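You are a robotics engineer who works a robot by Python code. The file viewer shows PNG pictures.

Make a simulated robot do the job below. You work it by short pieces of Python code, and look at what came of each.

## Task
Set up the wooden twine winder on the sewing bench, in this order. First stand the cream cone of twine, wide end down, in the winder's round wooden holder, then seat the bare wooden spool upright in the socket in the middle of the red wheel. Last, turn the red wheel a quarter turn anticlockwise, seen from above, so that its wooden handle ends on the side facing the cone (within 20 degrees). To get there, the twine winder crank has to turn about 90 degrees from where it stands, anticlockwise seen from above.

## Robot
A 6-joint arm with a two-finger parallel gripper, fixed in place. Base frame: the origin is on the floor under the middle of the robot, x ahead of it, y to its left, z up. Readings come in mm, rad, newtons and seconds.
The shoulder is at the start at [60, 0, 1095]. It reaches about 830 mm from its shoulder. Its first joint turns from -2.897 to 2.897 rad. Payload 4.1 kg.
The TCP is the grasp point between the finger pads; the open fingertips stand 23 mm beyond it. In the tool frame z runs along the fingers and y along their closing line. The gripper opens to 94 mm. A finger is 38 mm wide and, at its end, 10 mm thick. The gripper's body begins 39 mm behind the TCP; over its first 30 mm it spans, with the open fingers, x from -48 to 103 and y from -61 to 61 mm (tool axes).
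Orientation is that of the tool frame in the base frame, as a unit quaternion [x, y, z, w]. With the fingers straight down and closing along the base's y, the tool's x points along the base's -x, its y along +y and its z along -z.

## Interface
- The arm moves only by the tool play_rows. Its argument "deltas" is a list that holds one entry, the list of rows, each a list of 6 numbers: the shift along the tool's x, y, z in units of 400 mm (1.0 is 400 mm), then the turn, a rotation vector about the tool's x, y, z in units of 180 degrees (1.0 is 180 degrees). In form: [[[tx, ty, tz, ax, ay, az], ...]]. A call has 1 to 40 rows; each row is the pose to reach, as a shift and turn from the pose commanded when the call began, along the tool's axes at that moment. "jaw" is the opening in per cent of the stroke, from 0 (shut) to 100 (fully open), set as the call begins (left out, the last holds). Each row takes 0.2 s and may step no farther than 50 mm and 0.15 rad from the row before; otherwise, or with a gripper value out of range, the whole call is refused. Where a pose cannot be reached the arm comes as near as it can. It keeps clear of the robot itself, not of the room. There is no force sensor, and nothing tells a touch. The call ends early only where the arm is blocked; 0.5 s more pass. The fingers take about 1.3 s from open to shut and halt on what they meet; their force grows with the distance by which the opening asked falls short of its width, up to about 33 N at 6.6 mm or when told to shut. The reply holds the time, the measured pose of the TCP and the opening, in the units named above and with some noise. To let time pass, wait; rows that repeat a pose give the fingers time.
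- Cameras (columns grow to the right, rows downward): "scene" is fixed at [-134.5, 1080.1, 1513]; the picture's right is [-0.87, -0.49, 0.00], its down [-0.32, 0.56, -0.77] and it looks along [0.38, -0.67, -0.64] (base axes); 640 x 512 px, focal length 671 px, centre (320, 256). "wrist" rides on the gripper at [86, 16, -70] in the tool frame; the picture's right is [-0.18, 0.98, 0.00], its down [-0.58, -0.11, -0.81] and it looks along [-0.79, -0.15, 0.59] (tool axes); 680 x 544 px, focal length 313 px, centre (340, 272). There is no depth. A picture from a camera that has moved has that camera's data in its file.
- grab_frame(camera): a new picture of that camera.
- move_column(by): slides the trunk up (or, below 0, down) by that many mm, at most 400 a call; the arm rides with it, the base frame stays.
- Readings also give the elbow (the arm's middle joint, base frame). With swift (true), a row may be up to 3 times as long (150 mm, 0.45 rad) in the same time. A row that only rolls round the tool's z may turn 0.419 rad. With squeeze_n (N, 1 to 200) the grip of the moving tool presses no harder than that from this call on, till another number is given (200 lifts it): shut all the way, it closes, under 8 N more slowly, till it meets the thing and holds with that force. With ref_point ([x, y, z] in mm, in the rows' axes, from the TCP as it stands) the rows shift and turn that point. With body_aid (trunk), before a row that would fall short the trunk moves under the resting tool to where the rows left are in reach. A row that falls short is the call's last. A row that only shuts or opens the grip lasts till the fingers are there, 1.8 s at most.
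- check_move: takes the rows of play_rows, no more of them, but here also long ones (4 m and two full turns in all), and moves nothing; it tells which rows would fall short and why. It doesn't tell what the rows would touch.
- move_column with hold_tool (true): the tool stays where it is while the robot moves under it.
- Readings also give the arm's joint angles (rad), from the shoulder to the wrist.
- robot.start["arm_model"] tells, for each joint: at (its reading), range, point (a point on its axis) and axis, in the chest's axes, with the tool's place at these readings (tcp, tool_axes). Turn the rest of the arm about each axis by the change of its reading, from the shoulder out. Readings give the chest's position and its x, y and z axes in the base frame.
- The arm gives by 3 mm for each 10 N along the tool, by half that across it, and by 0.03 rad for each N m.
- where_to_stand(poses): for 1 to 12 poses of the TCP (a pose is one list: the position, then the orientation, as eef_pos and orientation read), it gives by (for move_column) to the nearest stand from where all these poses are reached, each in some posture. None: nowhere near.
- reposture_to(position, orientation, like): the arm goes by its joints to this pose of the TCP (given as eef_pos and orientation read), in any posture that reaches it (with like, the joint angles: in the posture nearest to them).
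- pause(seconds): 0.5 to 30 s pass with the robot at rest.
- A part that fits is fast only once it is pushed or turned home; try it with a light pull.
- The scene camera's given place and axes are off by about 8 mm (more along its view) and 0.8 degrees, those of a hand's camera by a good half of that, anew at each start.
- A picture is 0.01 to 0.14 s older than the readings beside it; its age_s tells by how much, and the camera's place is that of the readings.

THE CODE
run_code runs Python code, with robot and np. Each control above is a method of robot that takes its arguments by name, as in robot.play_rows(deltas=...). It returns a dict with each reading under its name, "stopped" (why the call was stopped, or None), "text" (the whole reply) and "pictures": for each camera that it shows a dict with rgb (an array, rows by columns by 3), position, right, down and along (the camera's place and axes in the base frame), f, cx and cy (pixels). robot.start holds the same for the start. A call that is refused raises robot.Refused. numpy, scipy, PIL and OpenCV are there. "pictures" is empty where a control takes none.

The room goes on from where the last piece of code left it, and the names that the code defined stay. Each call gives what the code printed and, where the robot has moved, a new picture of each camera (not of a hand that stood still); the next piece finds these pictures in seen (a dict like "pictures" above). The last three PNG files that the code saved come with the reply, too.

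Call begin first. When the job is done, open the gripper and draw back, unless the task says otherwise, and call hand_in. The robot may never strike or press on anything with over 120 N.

Request:
begin()

```text
The code runs in /workdir/runs/start0.
time_s: 0.0
eef_pos: [36.0, 350.4, 1213.4]
orientation: [-0.001, 1.0, 0.0, 0.0]
finger_gap: 94.0
joint angles: [-1.641, -0.075, 0.0, 1.81, 0.0, 1.407, 1.639]
elbow: [59.0, 13.9, 1409.4]
trunk travel left (down, up): [-525.0, 65.0]
chest position: [0.5, 0.0, 1094.7]
chest axes: [[1.0, 0.0004, 0.0001], [-0.0004, 1.0, -0.0001], [-0.0001, 0.0001, 1.0]]
at 0 s; pictures: scene, wrist
```

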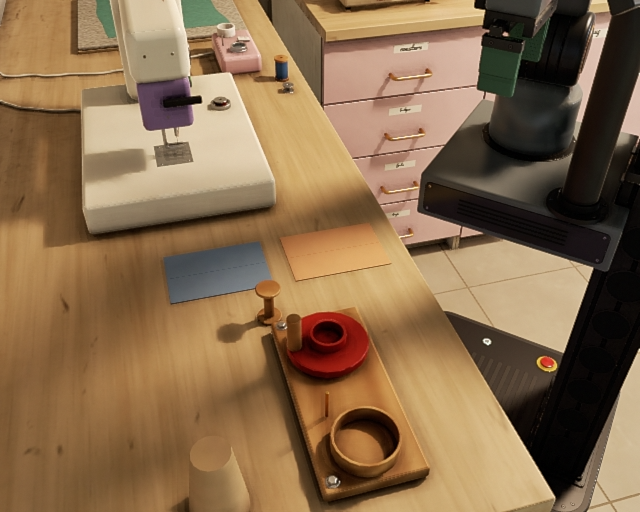

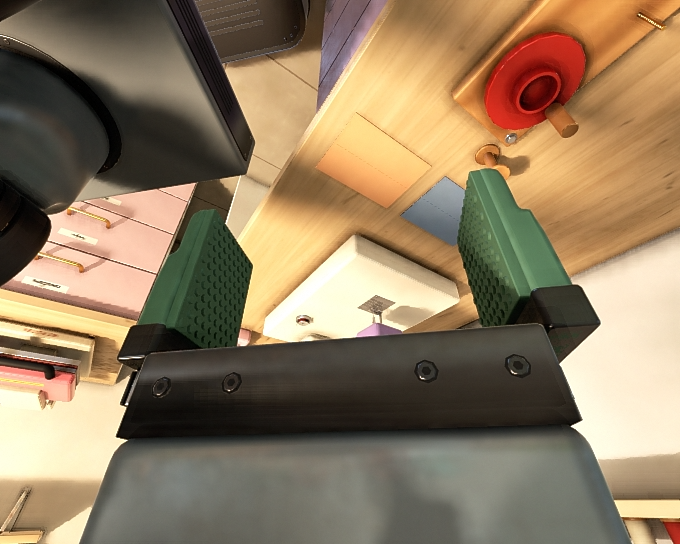

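```python
from PIL import Image
s=robot.start
for k,v in s.items():
    if k!='pictures': print(k,v)
for c,p in s['pictures'].items():
    print(c,{k:v for k,v in p.items() if k!='rgb'})
im=Image.fromarray(s['pictures']['scene']['rgb'])
im.crop((150,250,470,512)).resize((1280,1048),Image.LANCZOS).save('a.png')
im=Image.fromarray(s['pictures']['wrist']['rgb'])
im.crop((400,0,680,224)).resize((1120,896),Image.LANCZOS).save('b.png')
```

```text
stopped None
text time_s: 0.0
eef_pos: [36.0, 350.4, 1213.4]
orientation: [-0.001, 1.0, 0.0, 0.0]
finger_gap: 94.0
joint angles: [-1.641, -0.075, 0.0, 1.81, 0.0, 1.407, 1.639]
elbow: [59.0, 13.9, 1409.4]
trunk travel left (down, up): [-525.0, 65.0]
chest position: [0.5, 0.0, 1094.7]
chest axes: [[1.0, 0.0004, 0.0001], [-0.0004, 1.0, -0.0001], [-0.0001, 0.0001, 1.0]]
time_s 0.0
eef_pos [36.0, 350.4, 1213.4]
orientation [-0.001, 1.0, 0.0, 0.0]
finger_gap 94.0
joint angles [-1.641, -0.075, 0.0, 1.81, 0.0, 1.407, 1.639]
elbow [59.0, 13.9, 1409.4]
trunk travel left (down, up) [-525.0, 65.0]
chest position [0.5, 0.0, 1094.7]
chest axes [[1.0, 0.0004, 0.0001], [-0.0004, 1.0, -0.0001], [-0.0001, 0.0001, 1.0]]
arm_model {'at': [-1.64009, -0.07592, 0.0, 1.81008, 0.00017, 1.40639, 1.63817], 'range': [[-2.86234, 2.86234], [-1.46608, 2.05949], [0.0, 0.0], [0.03491, 2.56563], [-2.86234, 2.86234], [-2.00713, 2.00713], [-3.00197, 3.00197]], 'point': [[60.0, -0.1, -160.8], [60.1, -0.1, 0.1], [60.6, -7.2, 93.4], [59.2, 12.3, 314.1], [51.4, 124.2, 332.3], [35.8, 349.7, 295.0], [35.8, 349.8, 225.0]], 'axis': [[-0.0001, 0.0001, -1.0], [-0.9976, -0.0692, 0.0], [0.0, 0.0, 0.0], [-0.9976, -0.0692, 0.0], [-0.0682, 0.9843, -0.1627], [-0.9976, -0.0691, 0.0003], [-0.0003, 0.001, -1.0]], 'slides': [False, False, False, False, False, False, False], 'tcp': [35.8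, 349.9, 118.0], 'tool_axes': [[-1.0, -0.0019, 0.0003], [-0.0019, 1.0, 0.001], [-0.0003, 0.001, -1.0]]}
scene {'position': array([-134.5, 1080.1, 1513. ]), 'right': array([-0.8695, -0.4939,  0.    ]), 'down': array([-0.3158,  0.556 , -0.7689]), 'along': array([ 0.3797, -0.6685, -0.6394]), 'f': 670.8, 'cx': 320.0, 'cy': 256.0, 'age_s': 0.049}
wrist {'position': array([ -49. ,  366.2, 1282.4]), 'right': array([1.827e-01, 9.831e-01, 1.000e-04]), 'down': array([ 0.5828, -0.1084,  0.8053]), 'along': array([ 0.7918, -0.1472, -0.5928]), 'f': 313.4, 'cx': 340.0, 'cy': 272.0, 'age_s': 0.035}
at 0 s; pictures: a.png, b.png
```

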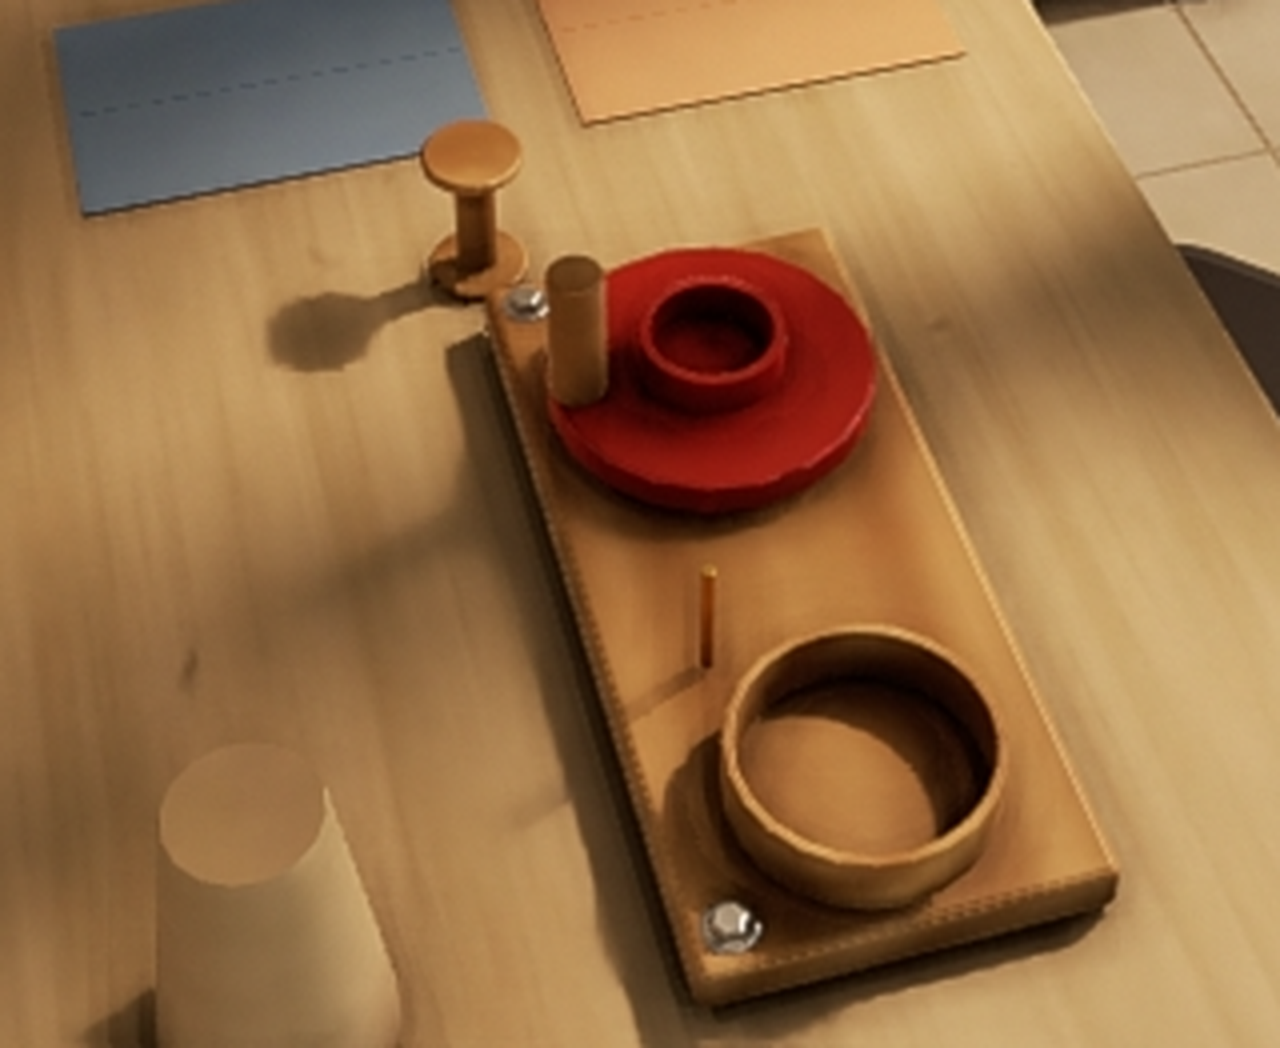

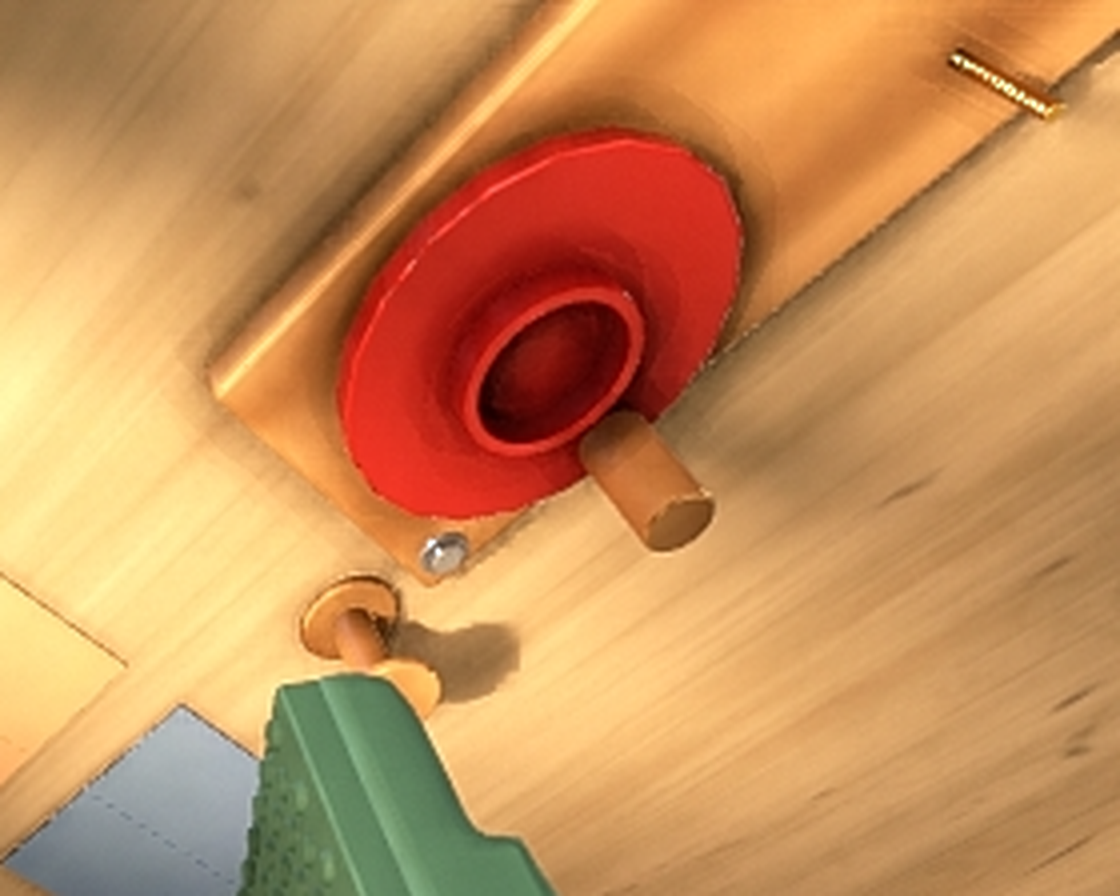

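```python
from scipy.spatial.transform import Rotation as Rot
import cv2
np.set_printoptions(precision=1,suppress=True)
def ray(p,u,v):
    d=p['along']+p['right']*(u-p['cx'])/p['f']+p['down']*(v-p['cy'])/p['f']
    return np.array(p['position'],float),d/np.linalg.norm(d)
def proj(p,X):
    d=np.array(X,float)-p['position']
    z=d@p['along']
    return np.stack([p['cx']+p['f']*(d@p['right'])/z,p['cy']+p['f']*(d@p['down'])/z],-1)
def tri(obs):
    A=np.zeros((3,3));b=np.zeros(3)
    rs=[ray(*o) for o in obs]
    for o,d in rs:
        M=np.eye(3)-np.outer(d,d);A+=M;b+=M@o
    X=np.linalg.solve(A,b)
    return X,[round(float(np.linalg.norm((np.eye(3)-np.outer(d,d))@(X-o))),1) for o,d in rs]
def onz(p,u,v,z):
    o,d=ray(p,u,v);return o+d*(z-o[2])/d[2]
S0=s['pictures']['scene'];W0=s['pictures']['wrist']
def sc(x,y): return (S0,150+x/4-.375,250+y/4-.375)
def wc(x,y): return (W0,400+x/4-.375,y/4-.375)
for n,a,b in [('socket',(712,328),(553,370)),('handletop',(575,273),(682,523)),('bolt',(526,300),(444,553)),('pin top',(709,570),(1055,110)),('pin base',(706,665),(955,58)),('orange corner',(586,124),(128,664)),('board corner',(822,230),(215,390)),('spool base',(478,264),(350,617))]:
    print(n,*tri([sc(*a),wc(*b)]))
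```

```text
socket [153.8 560.4 898.4] [4.9, 4.9]
handletop [184.9 591.1 935.2] [5.4, 5.4]
bolt [226.9 556.1 870.8] [4.9, 4.9]
pin top [104. 654. 911.] [6.0, 6.0]
pin base [104.7 654.7 867.9] [6.3, 6.3]
orange corner [265.6 453.8 853.3] [5.0, 5.0]
board corner [158.4 473.4 865.9] [4.9, 4.9]
spool base [260.  535.5 853.6] [4.7, 4.7]
at 0 s; pictures: none, as the robot has not moved
```

```python
print('holder',onz(*sc(862,745),900),onz(*sc(724,755),900),onz(*sc(1003,740),900))
for z in (930,950,970): print('cone top',onz(*sc(243,815),z),onz(*sc(160,820),z),onz(*sc(326,805),z))
for q in [(705,980),(1115,872),(822,230),(487,292)]: print('board',onz(*sc(*q),868))
for q in [(555,497),(400,240),(330,120),(262,0)]: print('edge',onz(S0,*q,853))
for q in [(90,232),(275,205)]: print('machine',onz(S0,*q,853))
print(robot.where_to_stand(poses=[[100,800,900,0,1,0,0],[40,660,900,0,1,0,0],[260,535,900,0,1,0,0]]))
```

```text
holder [ 37.  679.5 900. ] [ 67.8 700.7 900. ] [  4.5 659.2 900. ]
cone top [154.3 794.4 930. ] [171.6 805.9 930. ] [137.9 781.7 930. ]
cone top [144.4 804.2 950. ] [161.1 815.3 950. ] [128.6 792.  950. ]
cone top [134.5 814.  970. ] [150.6 824.7 970. ] [119.2 802.2 970. ]
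board [ 49.  744.5 868. ]
board [-32.4 661.1 868. ]
board [152.1 477.6 868. ]
board [236.2 559.7 868. ]
edge [-162.2  617.5  853. ]
edge [166.8 293.  853. ]
edge [453.5   3.7 853. ]
edge [ 963.2 -518.5  853. ]
machine [608.8 520.2 853. ]
machine [390.4 310.2 853. ]
{'stopped': None, 'text': 'by: None', 'by': None, 'pictures': {}}
at 0 s; pictures: scene, wrist
```

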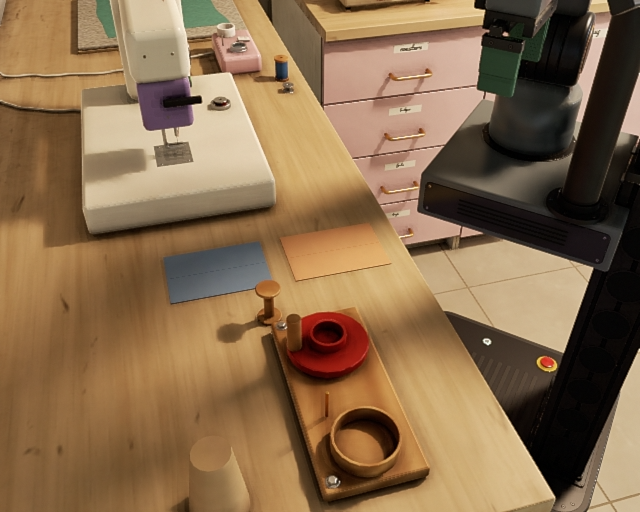

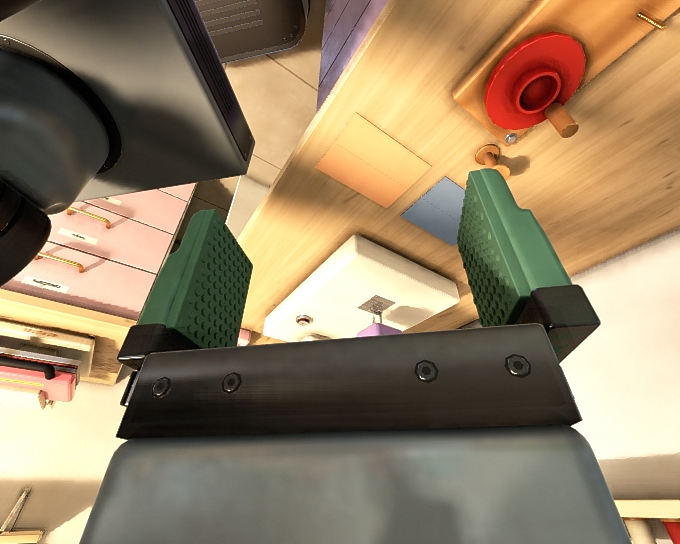

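```python
from scipy.spatial.transform import Slerp
ST={'P':np.array([36.0,350.2,1213.2]),'R':Rot.from_quat(s['orientation']),'last':s}
def rows_for(poses,P0=None,R0=None):
    P0=ST['P'] if P0 is None else P0; R0=ST['R'] if R0 is None else R0
    return [[float(x) for x in list(R0.inv().apply(np.array(P)-P0)/400)+list((R0.inv()*R).as_rotvec()/np.pi)] for P,R in poses]
def interp(P0,R0,P1,R1,step=25,astep=0.09,ease=True):
    P1=np.array(P1,float)
    dr=(R0.inv()*R1).as_rotvec()
    n=max(1,int(np.ceil(max(np.linalg.norm(P1-P0)/step,np.linalg.norm(dr)/astep))))
    if ease and n>=2:
        w=np.array([0.5]+[1]*(n-1)+[0.5]);t=np.cumsum(w)/w.sum()
    else: t=np.arange(1,n+1)/n
    return [(P0+(P1-P0)*a,R0*Rot.from_rotvec(dr*a)) for a in t]
def report(r):
    ST['last']=r
    e=np.array(r['eef_pos'])-ST['P'];a=(Rot.from_quat(r['orientation'])*ST['R'].inv()).as_rotvec()
    print('t',r['time_s'],'pos',r['eef_pos'],'err',e,'aerr(deg)',np.degrees(a),'gap',r['finger_gap'],'q',r['joint angles'],'chest',r['chest position'][2],'stopped',r['stopped'])
def play(poses,quiet=False,**kw):
    r=None
    for i in range(0,len(poses),40):
        ch=poses[i:i+40]
        r=robot.play_rows(deltas=[rows_for(ch)],**kw)
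        ST['P'],ST['R']=np.array(ch[-1][0],float),ch[-1][1]
        if r['stopped']:
            report(r);print(r['text']);raise RuntimeError('stopped')
    if not quiet: report(r)
    ST['last']=r
    return r
def go(P,R=None,step=25,astep=0.09,**kw):
    R=ST['R'] if R is None else R
    return play(interp(ST['P'],ST['R'],P,R,step,astep),**kw)
def chk(P,R=None,step=25,astep=0.09):
    R=ST['R'] if R is None else R
    print(robot.check_move(deltas=[rows_for(interp(ST['P'],ST['R'],P,R,step,astep)[:40])])['text'])
def down(xaz):
    # fingers down, tool x pointing at azimuth xaz (deg)
    a=np.radians(xaz);x=np.array([np.cos(a),np.sin(a),0]);z=np.array([0,0,-1.]);return Rot.from_matrix(np.c_[x,np.cross(z,x),z])
PICS={}
def snap(n):
    PICS[n]={c:robot.grab_frame(camera=c)['pictures'][c] for c in ('wrist','scene')}
    return PICS[n]
def crop(p,box,k,fn):
    im=Image.fromarray(p['rgb']).crop(box);im.resize((im.width*k,im.height*k),Image.BICUBIC).save(fn)
chk([60,520,1120],down(-90))
r=go([60,520,1120],down(-90))
print(r['text'])
snap('v1');
```

```text
every row is in reach
t 4.4 pos [60.5, 520.9, 1119.8] err [ 0.5  0.9 -0.2] aerr(deg) [0.2 0.2 0.1] gap 94.0 q [-1.569, 0.515, 0.0, 1.318, 0.002, 1.307, -0.003] chest 1094.7 stopped None
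time_s: 4.4
eef_pos: [60.5, 520.9, 1119.8]
orientation: [0.708, -0.707, -0.002, 0.0]
finger_gap: 94.0
joint angles: [-1.569, 0.515, 0.0, 1.318, 0.002, 1.307, -0.003]
elbow: [59.9, 185.6, 1347.9]
joints allow a turn about the tool's z of: [2.967, -2.967]
trunk travel left (down, up): [-525.0, 65.0]
chest position: [0.5, 0.0, 1094.7]
chest axes: [[1.0, 0.0, 0.0], [0.0, 1.0, -0.0001], [0.0, 0.0001, 1.0]]
at 4 s; pictures: scene, wrist
```

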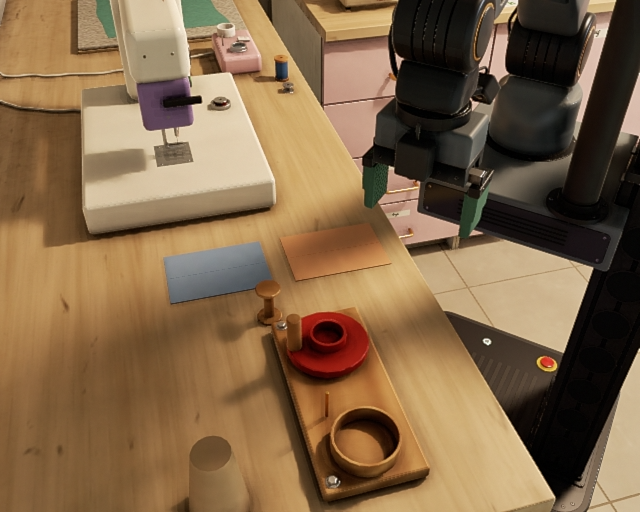

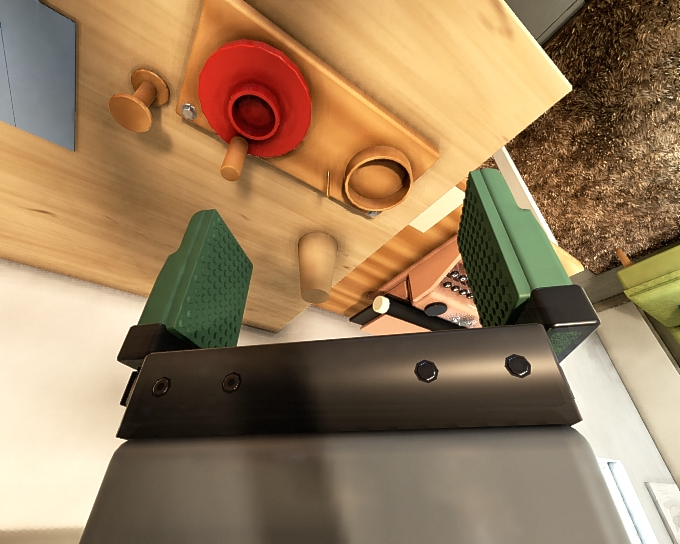

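```python
crop(PICS['v1']['wrist'],(90,0,450,320),4,'a.png')
chk([60,610,1040],down(-90))
r=go([60,610,1040],down(-90))
snap('v2')
crop(PICS['v2']['wrist'],(90,0,450,320),4,'b.png')
```

```text
every row is in reach
t 6.2 pos [62.0, 609.9, 1041.4] err [ 2.  -0.1  1.4] aerr(deg) [-0.1 -0.1 -0. ] gap 94.0 q [-1.567, 0.937, 0.0, 0.838, 0.0, 1.368, -0.003] chest 1094.7 stopped None
at 6 s; pictures: scene, wrist, a.png, b.png
```

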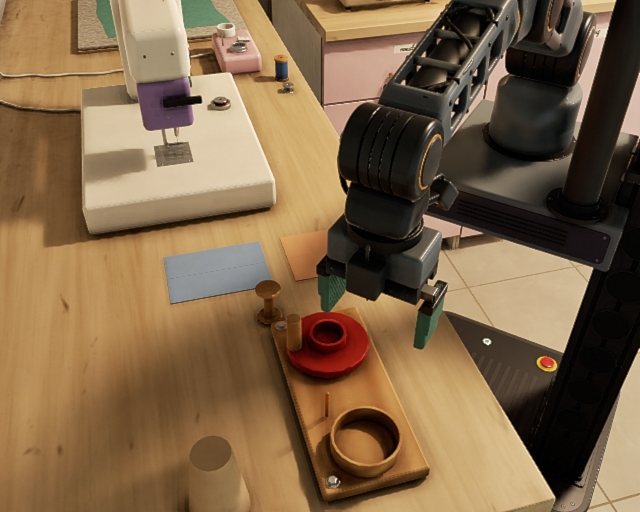

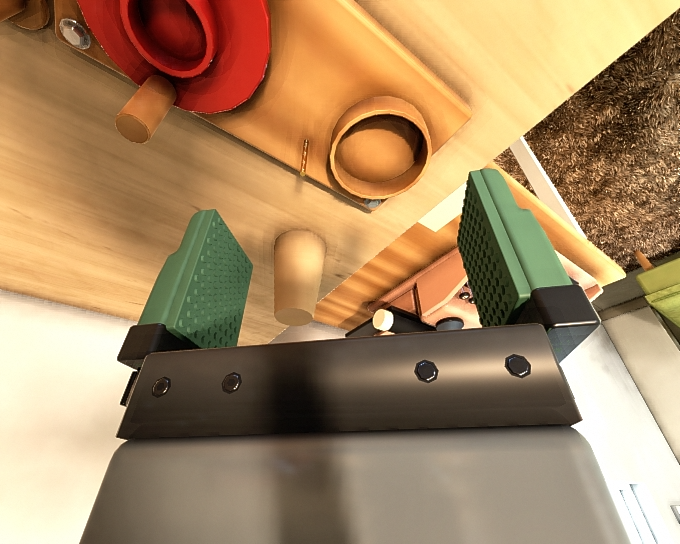

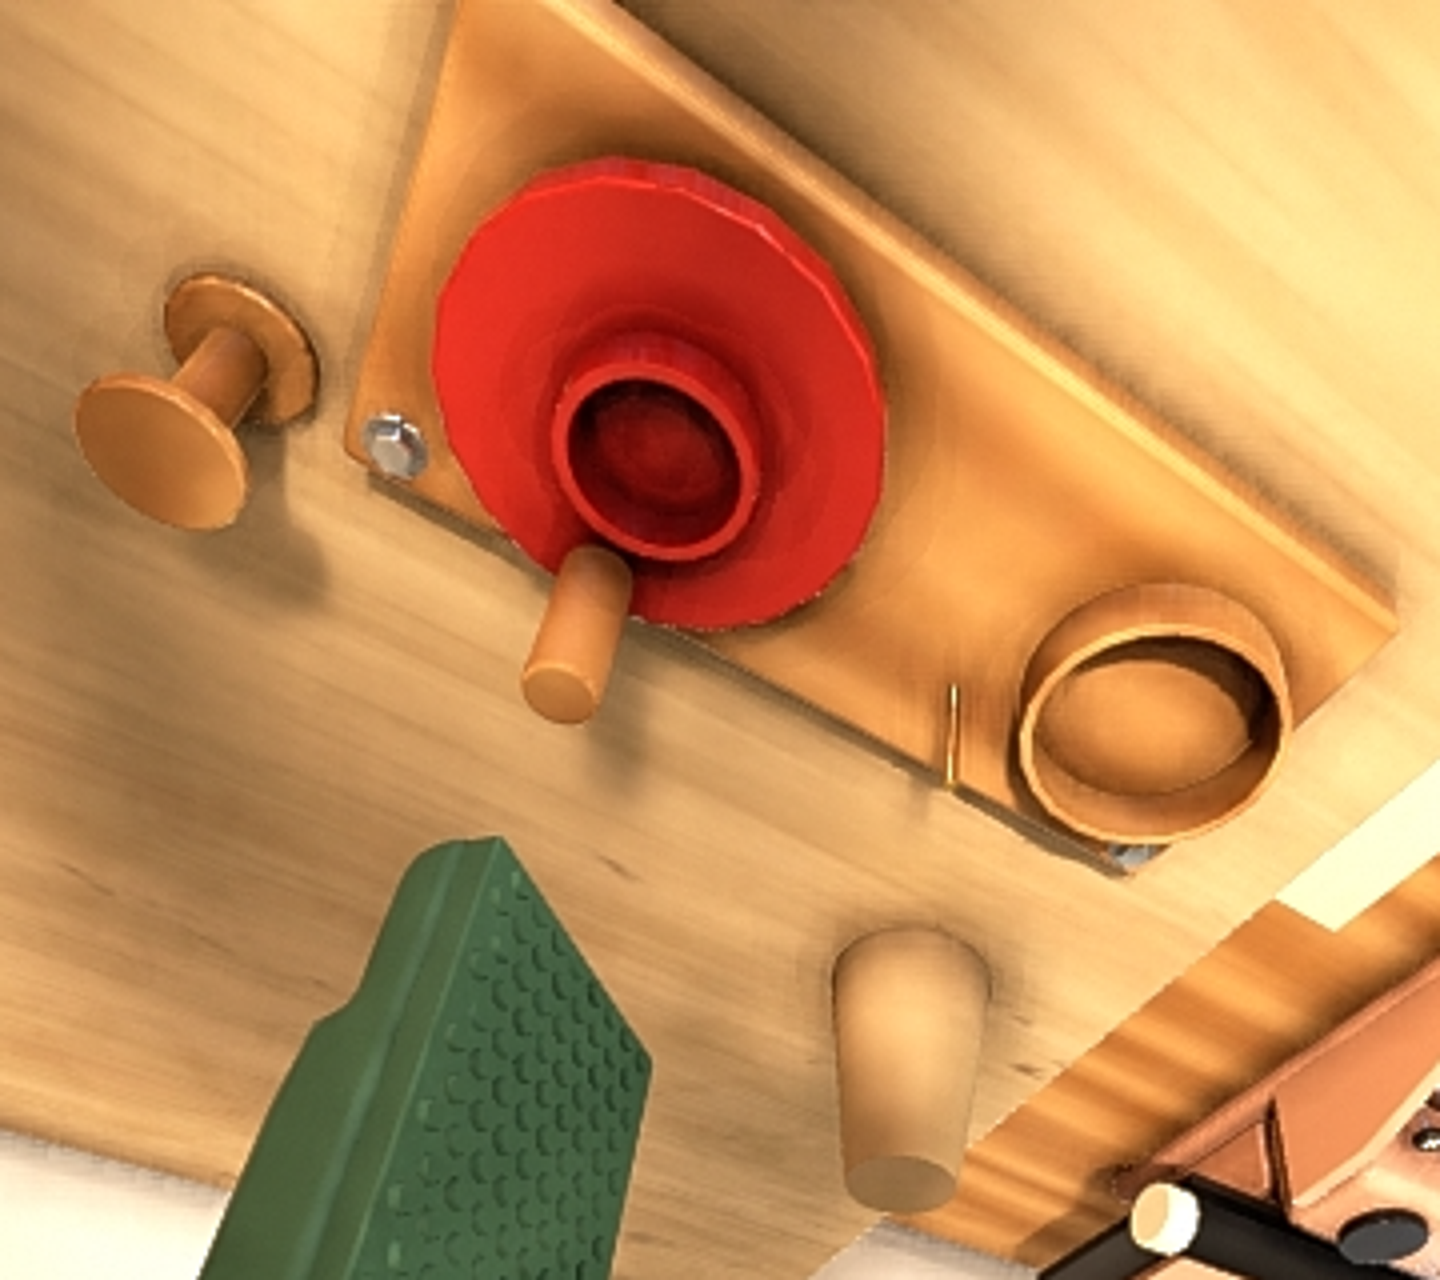

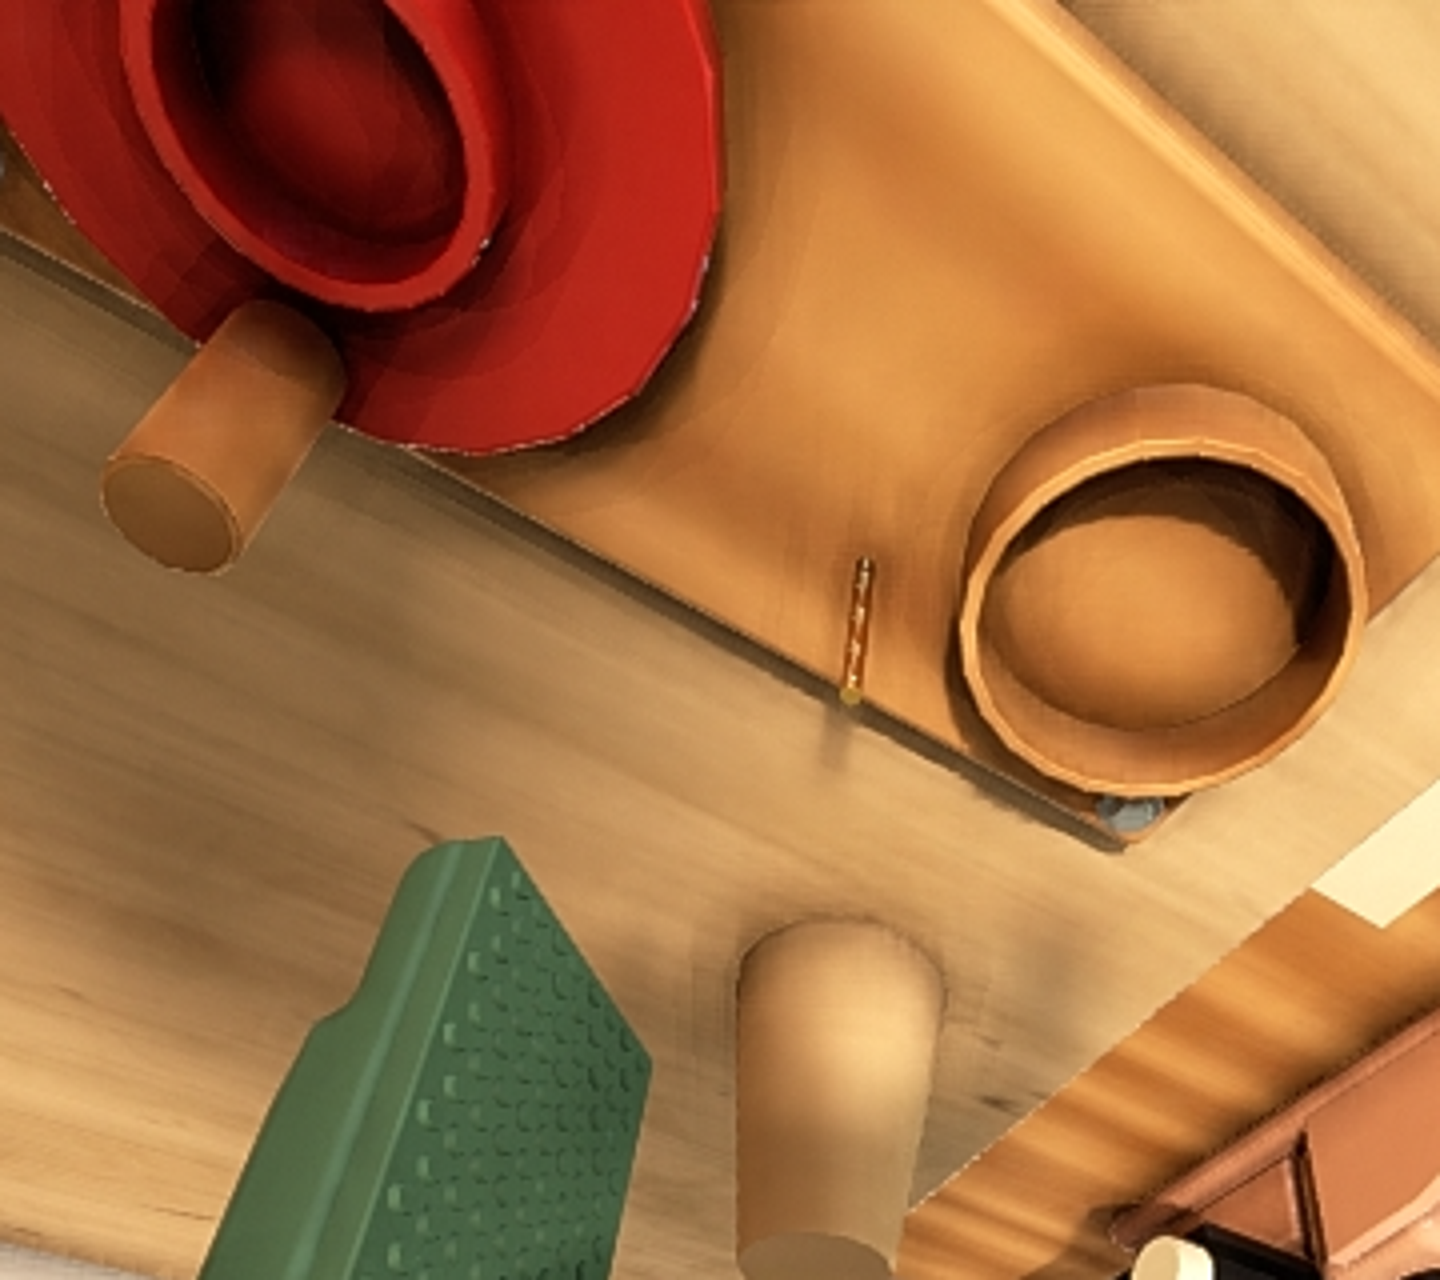

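```python
r=go([70,570,1060],down(-160));snap('v3')
r=go([170,500,1060],down(-70));snap('v4')
r=go([250,570,1060],down(-10));snap('v5')
for n,f in (('v3','a.png'),('v4','b.png'),('v5','c.png')): crop(PICS[n]['wrist'],(100,0,580,320),3,f)
```

```text
t 9.5 pos [68.3, 570.7, 1059.5] err [-1.7  0.7 -0.5] aerr(deg) [ 0.1 -0.1  0.1] gap 94.0 q [-1.555, 0.742, 0.0, 1.127, -0.002, 1.272, 1.206] chest 1094.7 stopped None
t 13.8 pos [169.5, 501.0, 1058.8] err [-0.5  1.  -1.2] aerr(deg) [ 0.   0.3 -0.2] gap 94.0 q [-1.354, 0.539, 0.0, 1.466, 0.003, 1.136, -0.562] chest 1094.7 stopped None
t 16.6 pos [249.2, 570.8, 1060.4] err [-0.8  0.8  0.4] aerr(deg) [ 0.2 -0.   0. ] gap 94.0 q [-1.25, 0.876, 0.0, 0.89, 0.0, 1.374, -1.717] chest 1094.7 stopped None
at 17 s; pictures: scene, wrist, a.png, b.png, c.png
```

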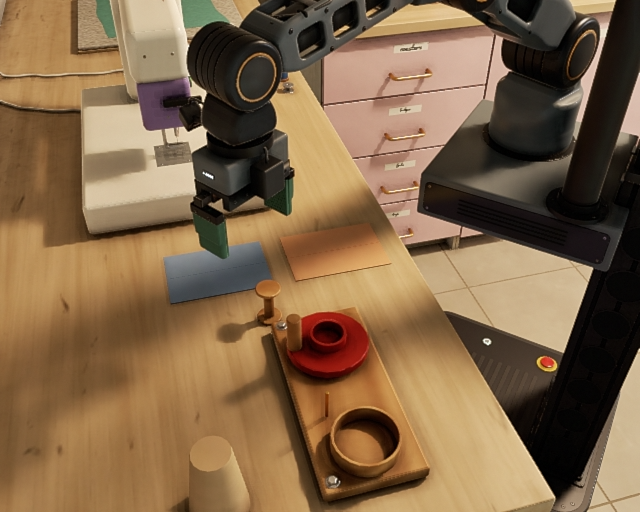

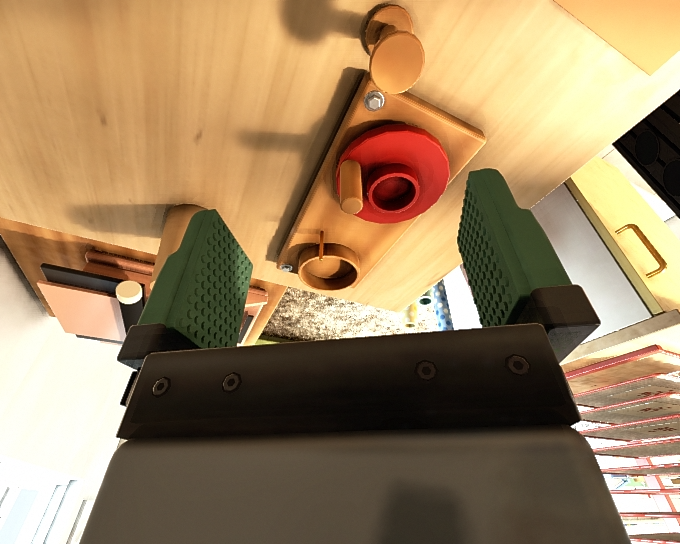

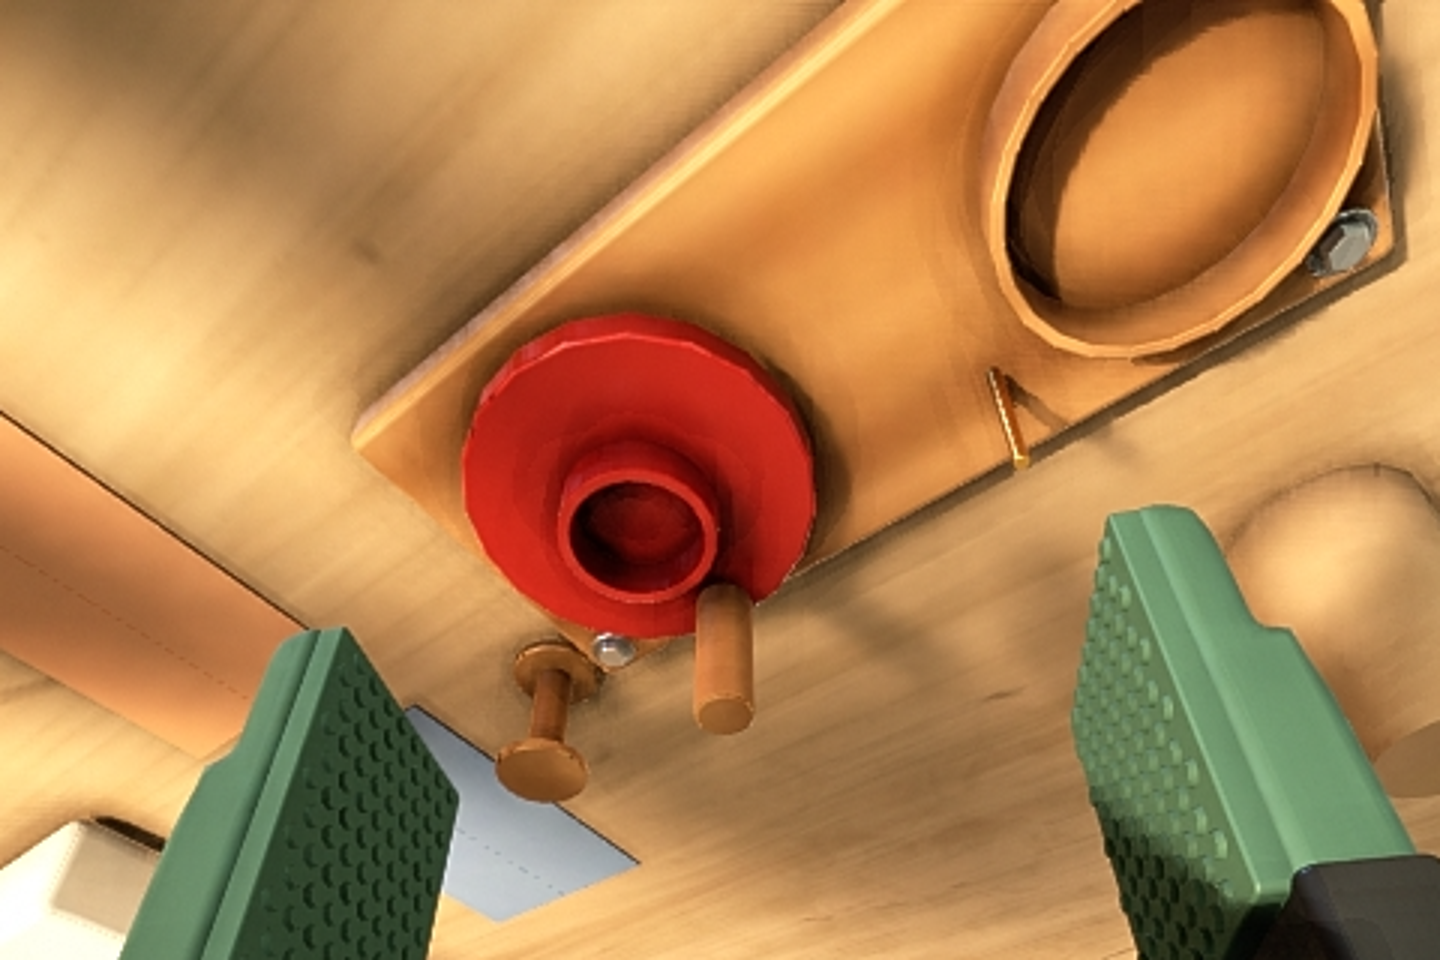

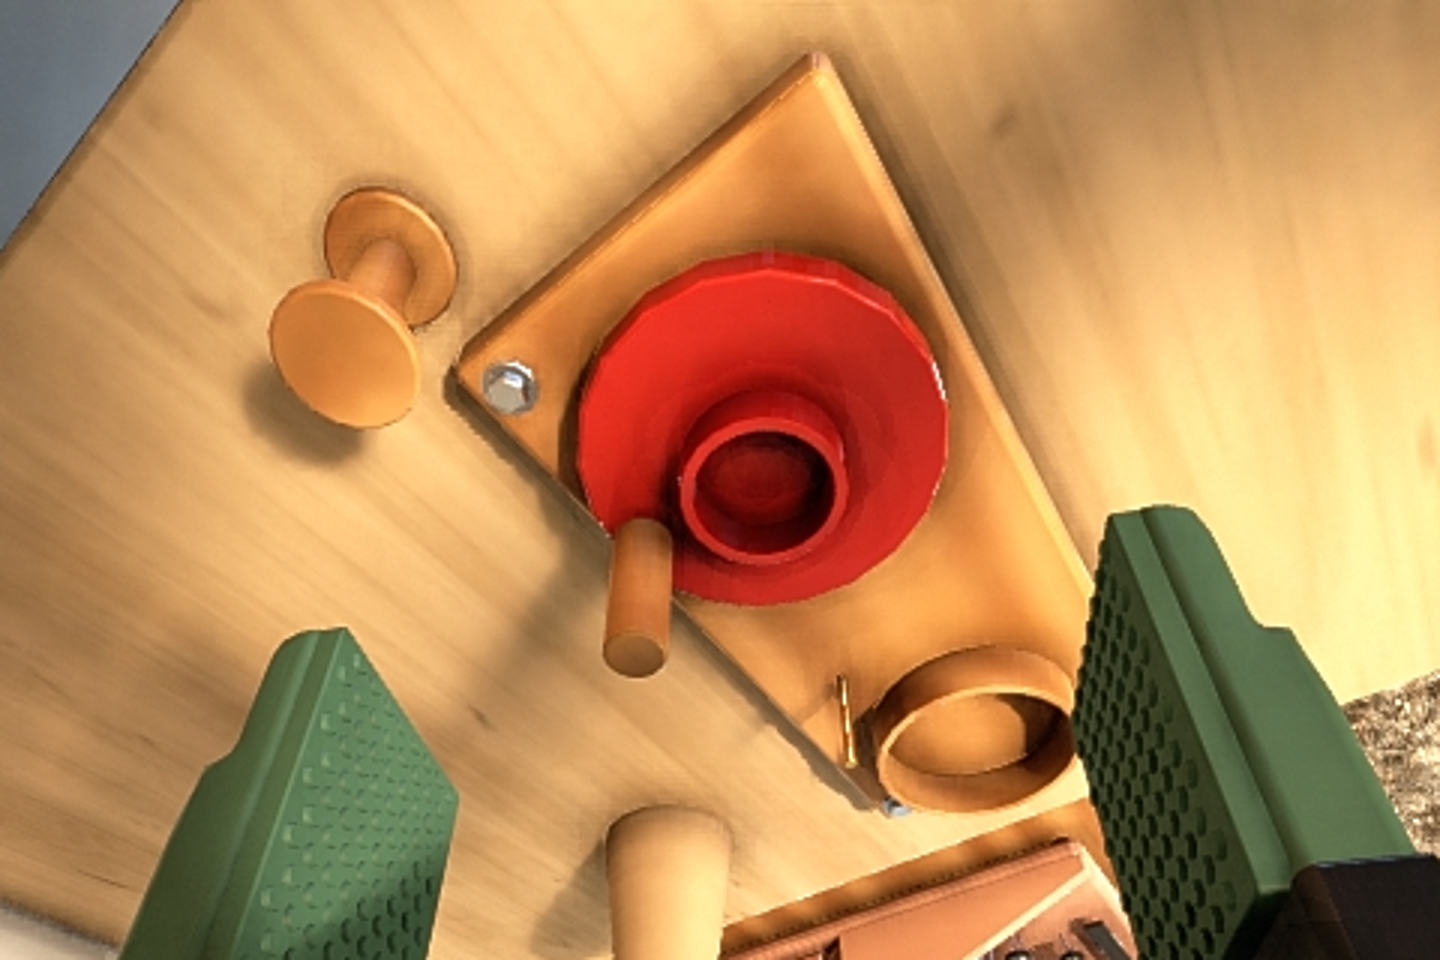

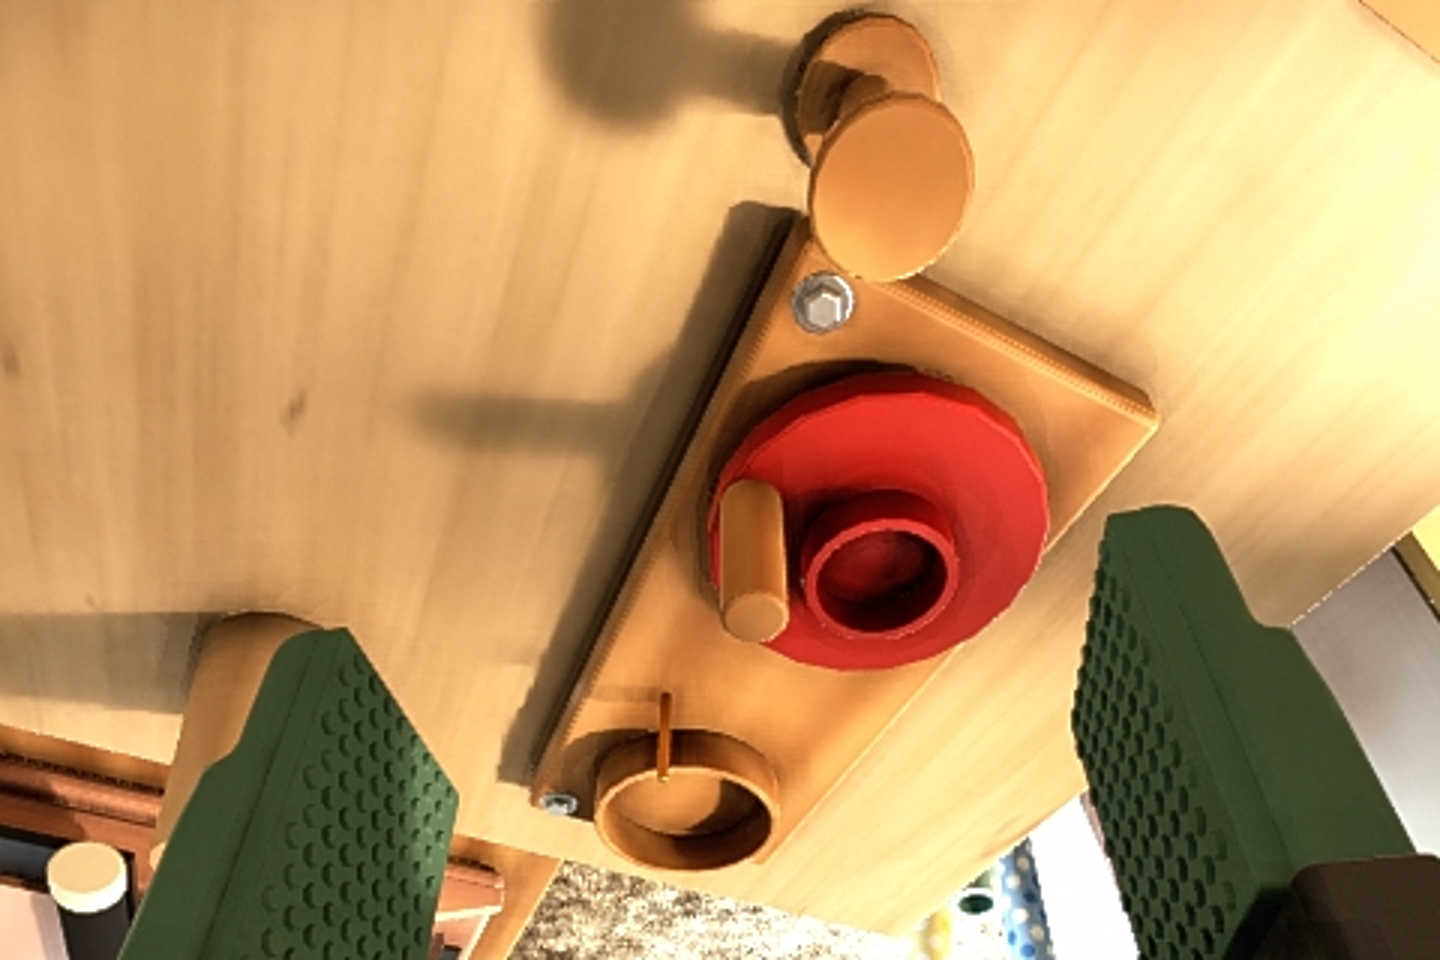

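```python
from scipy.optimize import least_squares
V={'S':(S0,150,250,4),'W0':(W0,400,0,4),'v1':(PICS['v1']['wrist'],90,0,4),'v2':(PICS['v2']['wrist'],90,0,4),'v3':(PICS['v3']['wrist'],100,0,3),'v4':(PICS['v4']['wrist'],100,0,3),'v5':(PICS['v5']['wrist'],100,0,3)}
def uv(n,x,y):
    p,x0,y0,k=V[n];return np.array([x0+x/k,y0+y/k])
PTS={'handle':{'S':(575,273),'W0':(682,523),'v1':(557,693),'v2':(168,516),'v3':(725,715),'v4':(634,655),'v5':(753,617)},
'pintop':{'S':(709,570),'W0':(1055,110),'v1':(950,785),'v2':(851,695),'v3':(1021,462),'v4':(850,763),'v5':(663,778)},
'pinbase':{'S':(706,665),'W0':(955,58),'v1':(954,688),'v2':(865,565),'v3':(994,373),'v4':(842,679),'v5':(666,695)},
'bolt1':{'S':(526,297),'W0':(446,555),'v1':(392,450),'v3':(614,653),'v4':(508,391),'v5':(823,307)},
'bolt2':{'S':(731,920),'v3':(1348,246),'v5':(559,805)},
'spooltop':{'S':(472,155),'v1':(157,455),'v3':(542,772),'v4':(343,356),'v5':(890,190)},
'conetop':{'S':(243,815),'v1':(900,1184),'v2':(816,1266)},
'socket':{'S':(712,328),'W0':(553,370),'v1':(654,462),'v3':(637,537),'v4':(763,492),'v5':(881,579)},
'blue':{'S':(84,215),'v3':(640,862)},
'blue2':{'W0':(182,703),'v3':(414,703)},
}
def corr(p,c):
    # c: 3 shift in camera axes (mm), 3 rotvec in camera axes
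    M=np.c_[p['right'],p['down'],p['along']]
    U,_,Vt=np.linalg.svd(M);M=U@Vt
    M2=M@Rot.from_rotvec(c[3:6]).as_matrix()
    q=dict(p);q.update(position=p['position']+M@c[:3],right=M2[:,0],down=M2[:,1],along=M2[:,2]);return q
names=list(PTS);wv=[n for n in V if n!='S']
X0=np.array([tri([(V[n][0],*uv(n,*xy)) for n,xy in PTS[k].items()])[0] for k in names])
def cams(x):
    C={'S':corr(S0,x[6:12])}
    for i,n in enumerate(wv): C[n]=corr(corr(V[n][0],x[:6]),x[12+6*i:18+6*i])
    return C
nc=12+6*len(wv)
def res(x):
    C=cams(x);X=x[nc:].reshape(-1,3);r=[]
    for k,Xk in zip(names,X):
        for n,xy in PTS[k].items(): r+=list((proj(C[n],Xk)-uv(n,*xy))/0.5)
    r+=list(x[:3]/3)+list(x[3:6]/0.006)+list(x[6:9]/7)+list(x[9:12]/0.012)
    for i in range(len(wv)): r+=list(x[12+6*i:15+6*i]/0.5)+list(x[15+6*i:18+6*i]/0.002)
    return np.array(r)
sol=least_squares(res,np.r_[np.zeros(nc),X0.ravel()],x_scale='jac')
x=sol.x;CW=x[:6].copy();CS=x[6:12].copy();C=cams(x)
print('cost',sol.cost,len(sol.fun));print(CW[:3],np.degrees(CW[3:])*10,CS[:3],np.degrees(CS[3:])*10)
sd=np.sqrt(np.diag(np.linalg.inv(sol.jac.T@sol.jac)))
for i,k in enumerate(names): print(k,x[nc+3*i:nc+3*i+3],sd[nc+3*i:nc+3*i+3],[ (n,np.round(proj(C[n],x[nc+3*i:nc+3*i+3])-uv(n,*xy),1).tolist()) for n,xy in PTS[k].items()])
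```

```text
cost 23.226744250143465 144
[-1.2 -3.7 -5.2] [ 0.1  1.6 -2.1] [-2.  -6.9 10. ] [ 0.5  2.4 -0.6]
handle [179.1 589.1 942. ] [0.5 0.5 3. ] [('S', [-0.1, 0.1]), ('W0', [-0.4, 0.1]), ('v1', [0.2, 0.3]), ('v2', [0.0, -0.1]), ('v3', [0.0, 0.0]), ('v4', [-0.1, 0.1]), ('v5', [0.1, 0.1])]
pintop [ 99.  650.4 919.2] [0.5 0.5 3. ] [('S', [-0.1, -0.2]), ('W0', [0.3, 0.1]), ('v1', [-0.3, -0.3]), ('v2', [-0.2, -0.5]), ('v3', [0.4, -0.0]), ('v4', [0.2, -0.0]), ('v5', [-0.3, 0.3])]
pinbase [ 99.1 650.5 877.4] [0.5 0.6 3.1] [('S', [0.2, -0.7]), ('W0', [0.4, -0.7]), ('v1', [-0.5, 0.4]), ('v2', [0.1, -0.0]), ('v3', [0.0, 0.1]), ('v4', [-0.3, -0.7]), ('v5', [-0.0, -0.4])]
bolt1 [219.8 555.1 880.7] [0.6 0.6 3.1] [('S', [0.0, 0.4]), ('W0', [0.1, 0.2]), ('v1', [-0.1, -0.1]), ('v3', [-0.4, 0.0]), ('v4', [0.1, 0.1]), ('v5', [-0.1, -0.0])]
bolt2 [ 52.6 721.6 880.3] [0.7 0.8 3.2] [('S', [-0.1, 0.2]), ('v3', [-0.2, -0.1]), ('v5', [-0.1, 0.4])]
spooltop [253.  533.7 912.8] [0.6 0.6 3. ] [('S', [-0.1, -0.3]), ('v1', [0.5, -0.0]), ('v3', [-0.1, 0.1]), ('v4', [0.1, 0.3]), ('v5', [0.2, -0.4])]
conetop [146.9 795.4 954.2] [0.9 1.2 3.1] [('S', [-0.0, -0.0]), ('v1', [0.1, -0.3]), ('v2', [-0.1, 0.2])]
socket [148.5 558.3 905.4] [0.5 0.5 3. ] [('S', [0.2, 0.6]), ('W0', [-0.7, 0.5]), ('v1', [0.0, 0.1]), ('v3', [0.1, -0.0]), ('v4', [0.1, 0.1]), ('v5', [0.0, 0.3])]
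blue [386.6 580.7 860.7] [2.  1.3 3.5] [('S', [0.0, 0.0]), ('v3', [-0.0, 0.0])]
blue2 [280.7 476.2 862. ] [2.  0.9 3.5] [('W0', [0.0, 0.0]), ('v3', [-0.0, -0.0])]
at 17 s; pictures: none, as the robot has not moved
```

```python
def circ(c,r,n=200):
    t=np.linspace(0,2*np.pi,n);return np.c_[c[0]+r*np.cos(t),c[1]+r*np.sin(t),np.full(n,c[2])]
def cdist(cam,c,r,pt):
    # signed pixel distance from projected circle
    X=onz(cam,*pt,c[2]);d=X[:2]-c[:2];u=d/np.linalg.norm(d)
    q=np.r_[c[:2]+r*u,c[2]];tg=np.r_[-u[1],u[0],0]
    a=proj(cam,q);t=proj(cam,q+tg*0.1)-a;t/=np.linalg.norm(t)
    return (pt-a)@np.array([-t[1],t[0]])
def fitc(obs,x0,z=None):
    def f(x):
        c=np.array([x[0],x[1],x[2] if z is None else z])
        return [cdist(C[n],c,x[3],uv(n,*p)) for n,ps in obs.items() for p in ps]+([] if z is None else [x[2]-z])
    so=least_squares(f,x0);return so.x,np.round(np.std(so.fun),2)
CIR={'holder_out':({'v2':[(961,625),(1368,610),(1160,797),(1170,440)],'v1':[(1020,740),(1292,725),(1150,843),(1160,623)],'v3':[(990,220),(1110,358),(1378,80)],'S':[(721,755),(1004,745),(862,625),(865,866)],'v5':[(594,815),(780,815),(690,870)]},[35,675,905,40]),
'holder_in':({'v2':[(978,625),(1350,610),(1160,781),(1170,458)],'v3':[(1005,220),(1110,344),(1361,80)],'v1':[(1032,740),(1280,725),(1150,832),(1160,636)]},[35,675,905,37]),
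'socket_in':({'v1':[(567,440),(742,480),(640,379),(670,546)],'v2':[(152,30),(467,170),(370,284)],'v3':[(570,535),(705,540),(635,483),(640,592)],'v4':[(694,497),(834,485),(765,432),(760,552)],'v5':[(817,585),(948,570),(888,531),(875,628)]},[148,558,905,20]),
'spool_top':({'v1':[(76,430),(248,480),(200,530)],'v4':[(269,335),(419,380),(368,428)],'v5':[(812,205),(974,175),(882,280)],'v3':[(496,768),(590,772),(545,801)],'S':[(421,157),(522,153),(472,120)]},[253,533,912,18]),
'cone_top':({'v1':[(845,1185),(955,1183),(900,1155),(900,1213)],'v2':[(740,1268),(893,1264),(816,1232)],'S':[(160,820),(326,805),(235,886),(250,743)]},[147,795,954,19]),
'wheel':({'v1':[(434,370),(887,430),(700,631),(600,177)],'v4':[(580,430),(948,420),(760,605),(770,267)],'v3':[(463,480),(817,505),(640,638),(620,335)],'v5':[(710,550),(1049,520),(865,669)]},[148,558,890,52])}
for k,(o,x0) in CIR.items(): print(k,*fitc(o,x0))
print('cone base',*fitc({'v1':[(833,975),(990,975),(910,927)],'v2':[(738,990),(945,990),(840,919)],'v4':[(607,845),(668,806),(733,845)]},[147,795,861,30],z=861.5))
print('spool base',*fitc({'v1':[(165,315),(320,375),(210,274)],'v4':[(324,235),(458,275),(372,187)],'v5':[(875,14),(939,80),(797,110)]},[253,533,866,18]))
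print('holder floor',*fitc({'v2':[(1150,731),(1040,695),(1270,678)],'v3':[(1100,310),(1250,235),(1320,100)],'v1':[(1150,795),(1070,772)]},[35,675,880,37]))
print('socket floor',*fitc({'v2':[(380,244),(300,220)],'v1':[(668,506),(610,482)],'v4':[(760,527),(715,510)],'v3':[(640,565)]},[148,558,890,20]))
am=s['arm_model']
AX=np.array(am['axis']);PT=np.array(am['point']);AT=np.array(am['at']);RG=np.array(am['range'])
def fk(q,chest=1094.7,allp=False):
    R=Rot.identity();t=np.zeros(3);ps=[]
    for i in range(7):
        ps.append(R.apply(PT[i])+t+[0.5,0,chest])
        if i==2: continue
        Ri=Rot.from_rotvec(AX[i]/np.linalg.norm(AX[i])*(q[i]-AT[i]))
        t=t+R.apply(PT[i]-Ri.apply(PT[i]));R=R*Ri
    P=R.apply(am['tcp'])+t+[0.5,0,chest];Rt=R*Rot.from_matrix(np.array(am['tool_axes']).T)
    return (P,Rt,np.array(ps)) if allp else (P,Rt)
print(fk(ST['last']['joint angles'])[0],ST['last']['eef_pos'])
```

```text
holder_out [ 42.6 664.7 896.7  38.8] 0.54
holder_in [ 42.2 664.  897.6  35.3] 0.4
socket_in [148.4 558.6 906.8  19.2] 0.5
spool_top [252.2 534.1 913.6  16.6] 0.47
cone_top [146.7 795.3 955.1  19.8] 0.22
wheel [148.3 558.6 891.8  51.5] 0.57
cone base [146.4 793.3 861.5  31.4] 0.16
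spool base [252.1 534.  862.3  16.9] 0.18
holder floor [ 42.4 663.5 880.7  34.7] 0.49
socket floor [123.3 520.2 866.3  79.5] 1.14
[ 250.   569.9 1059.9] [249.2, 570.8, 1060.4]
at 17 s; pictures: none, as the robot has not moved
```

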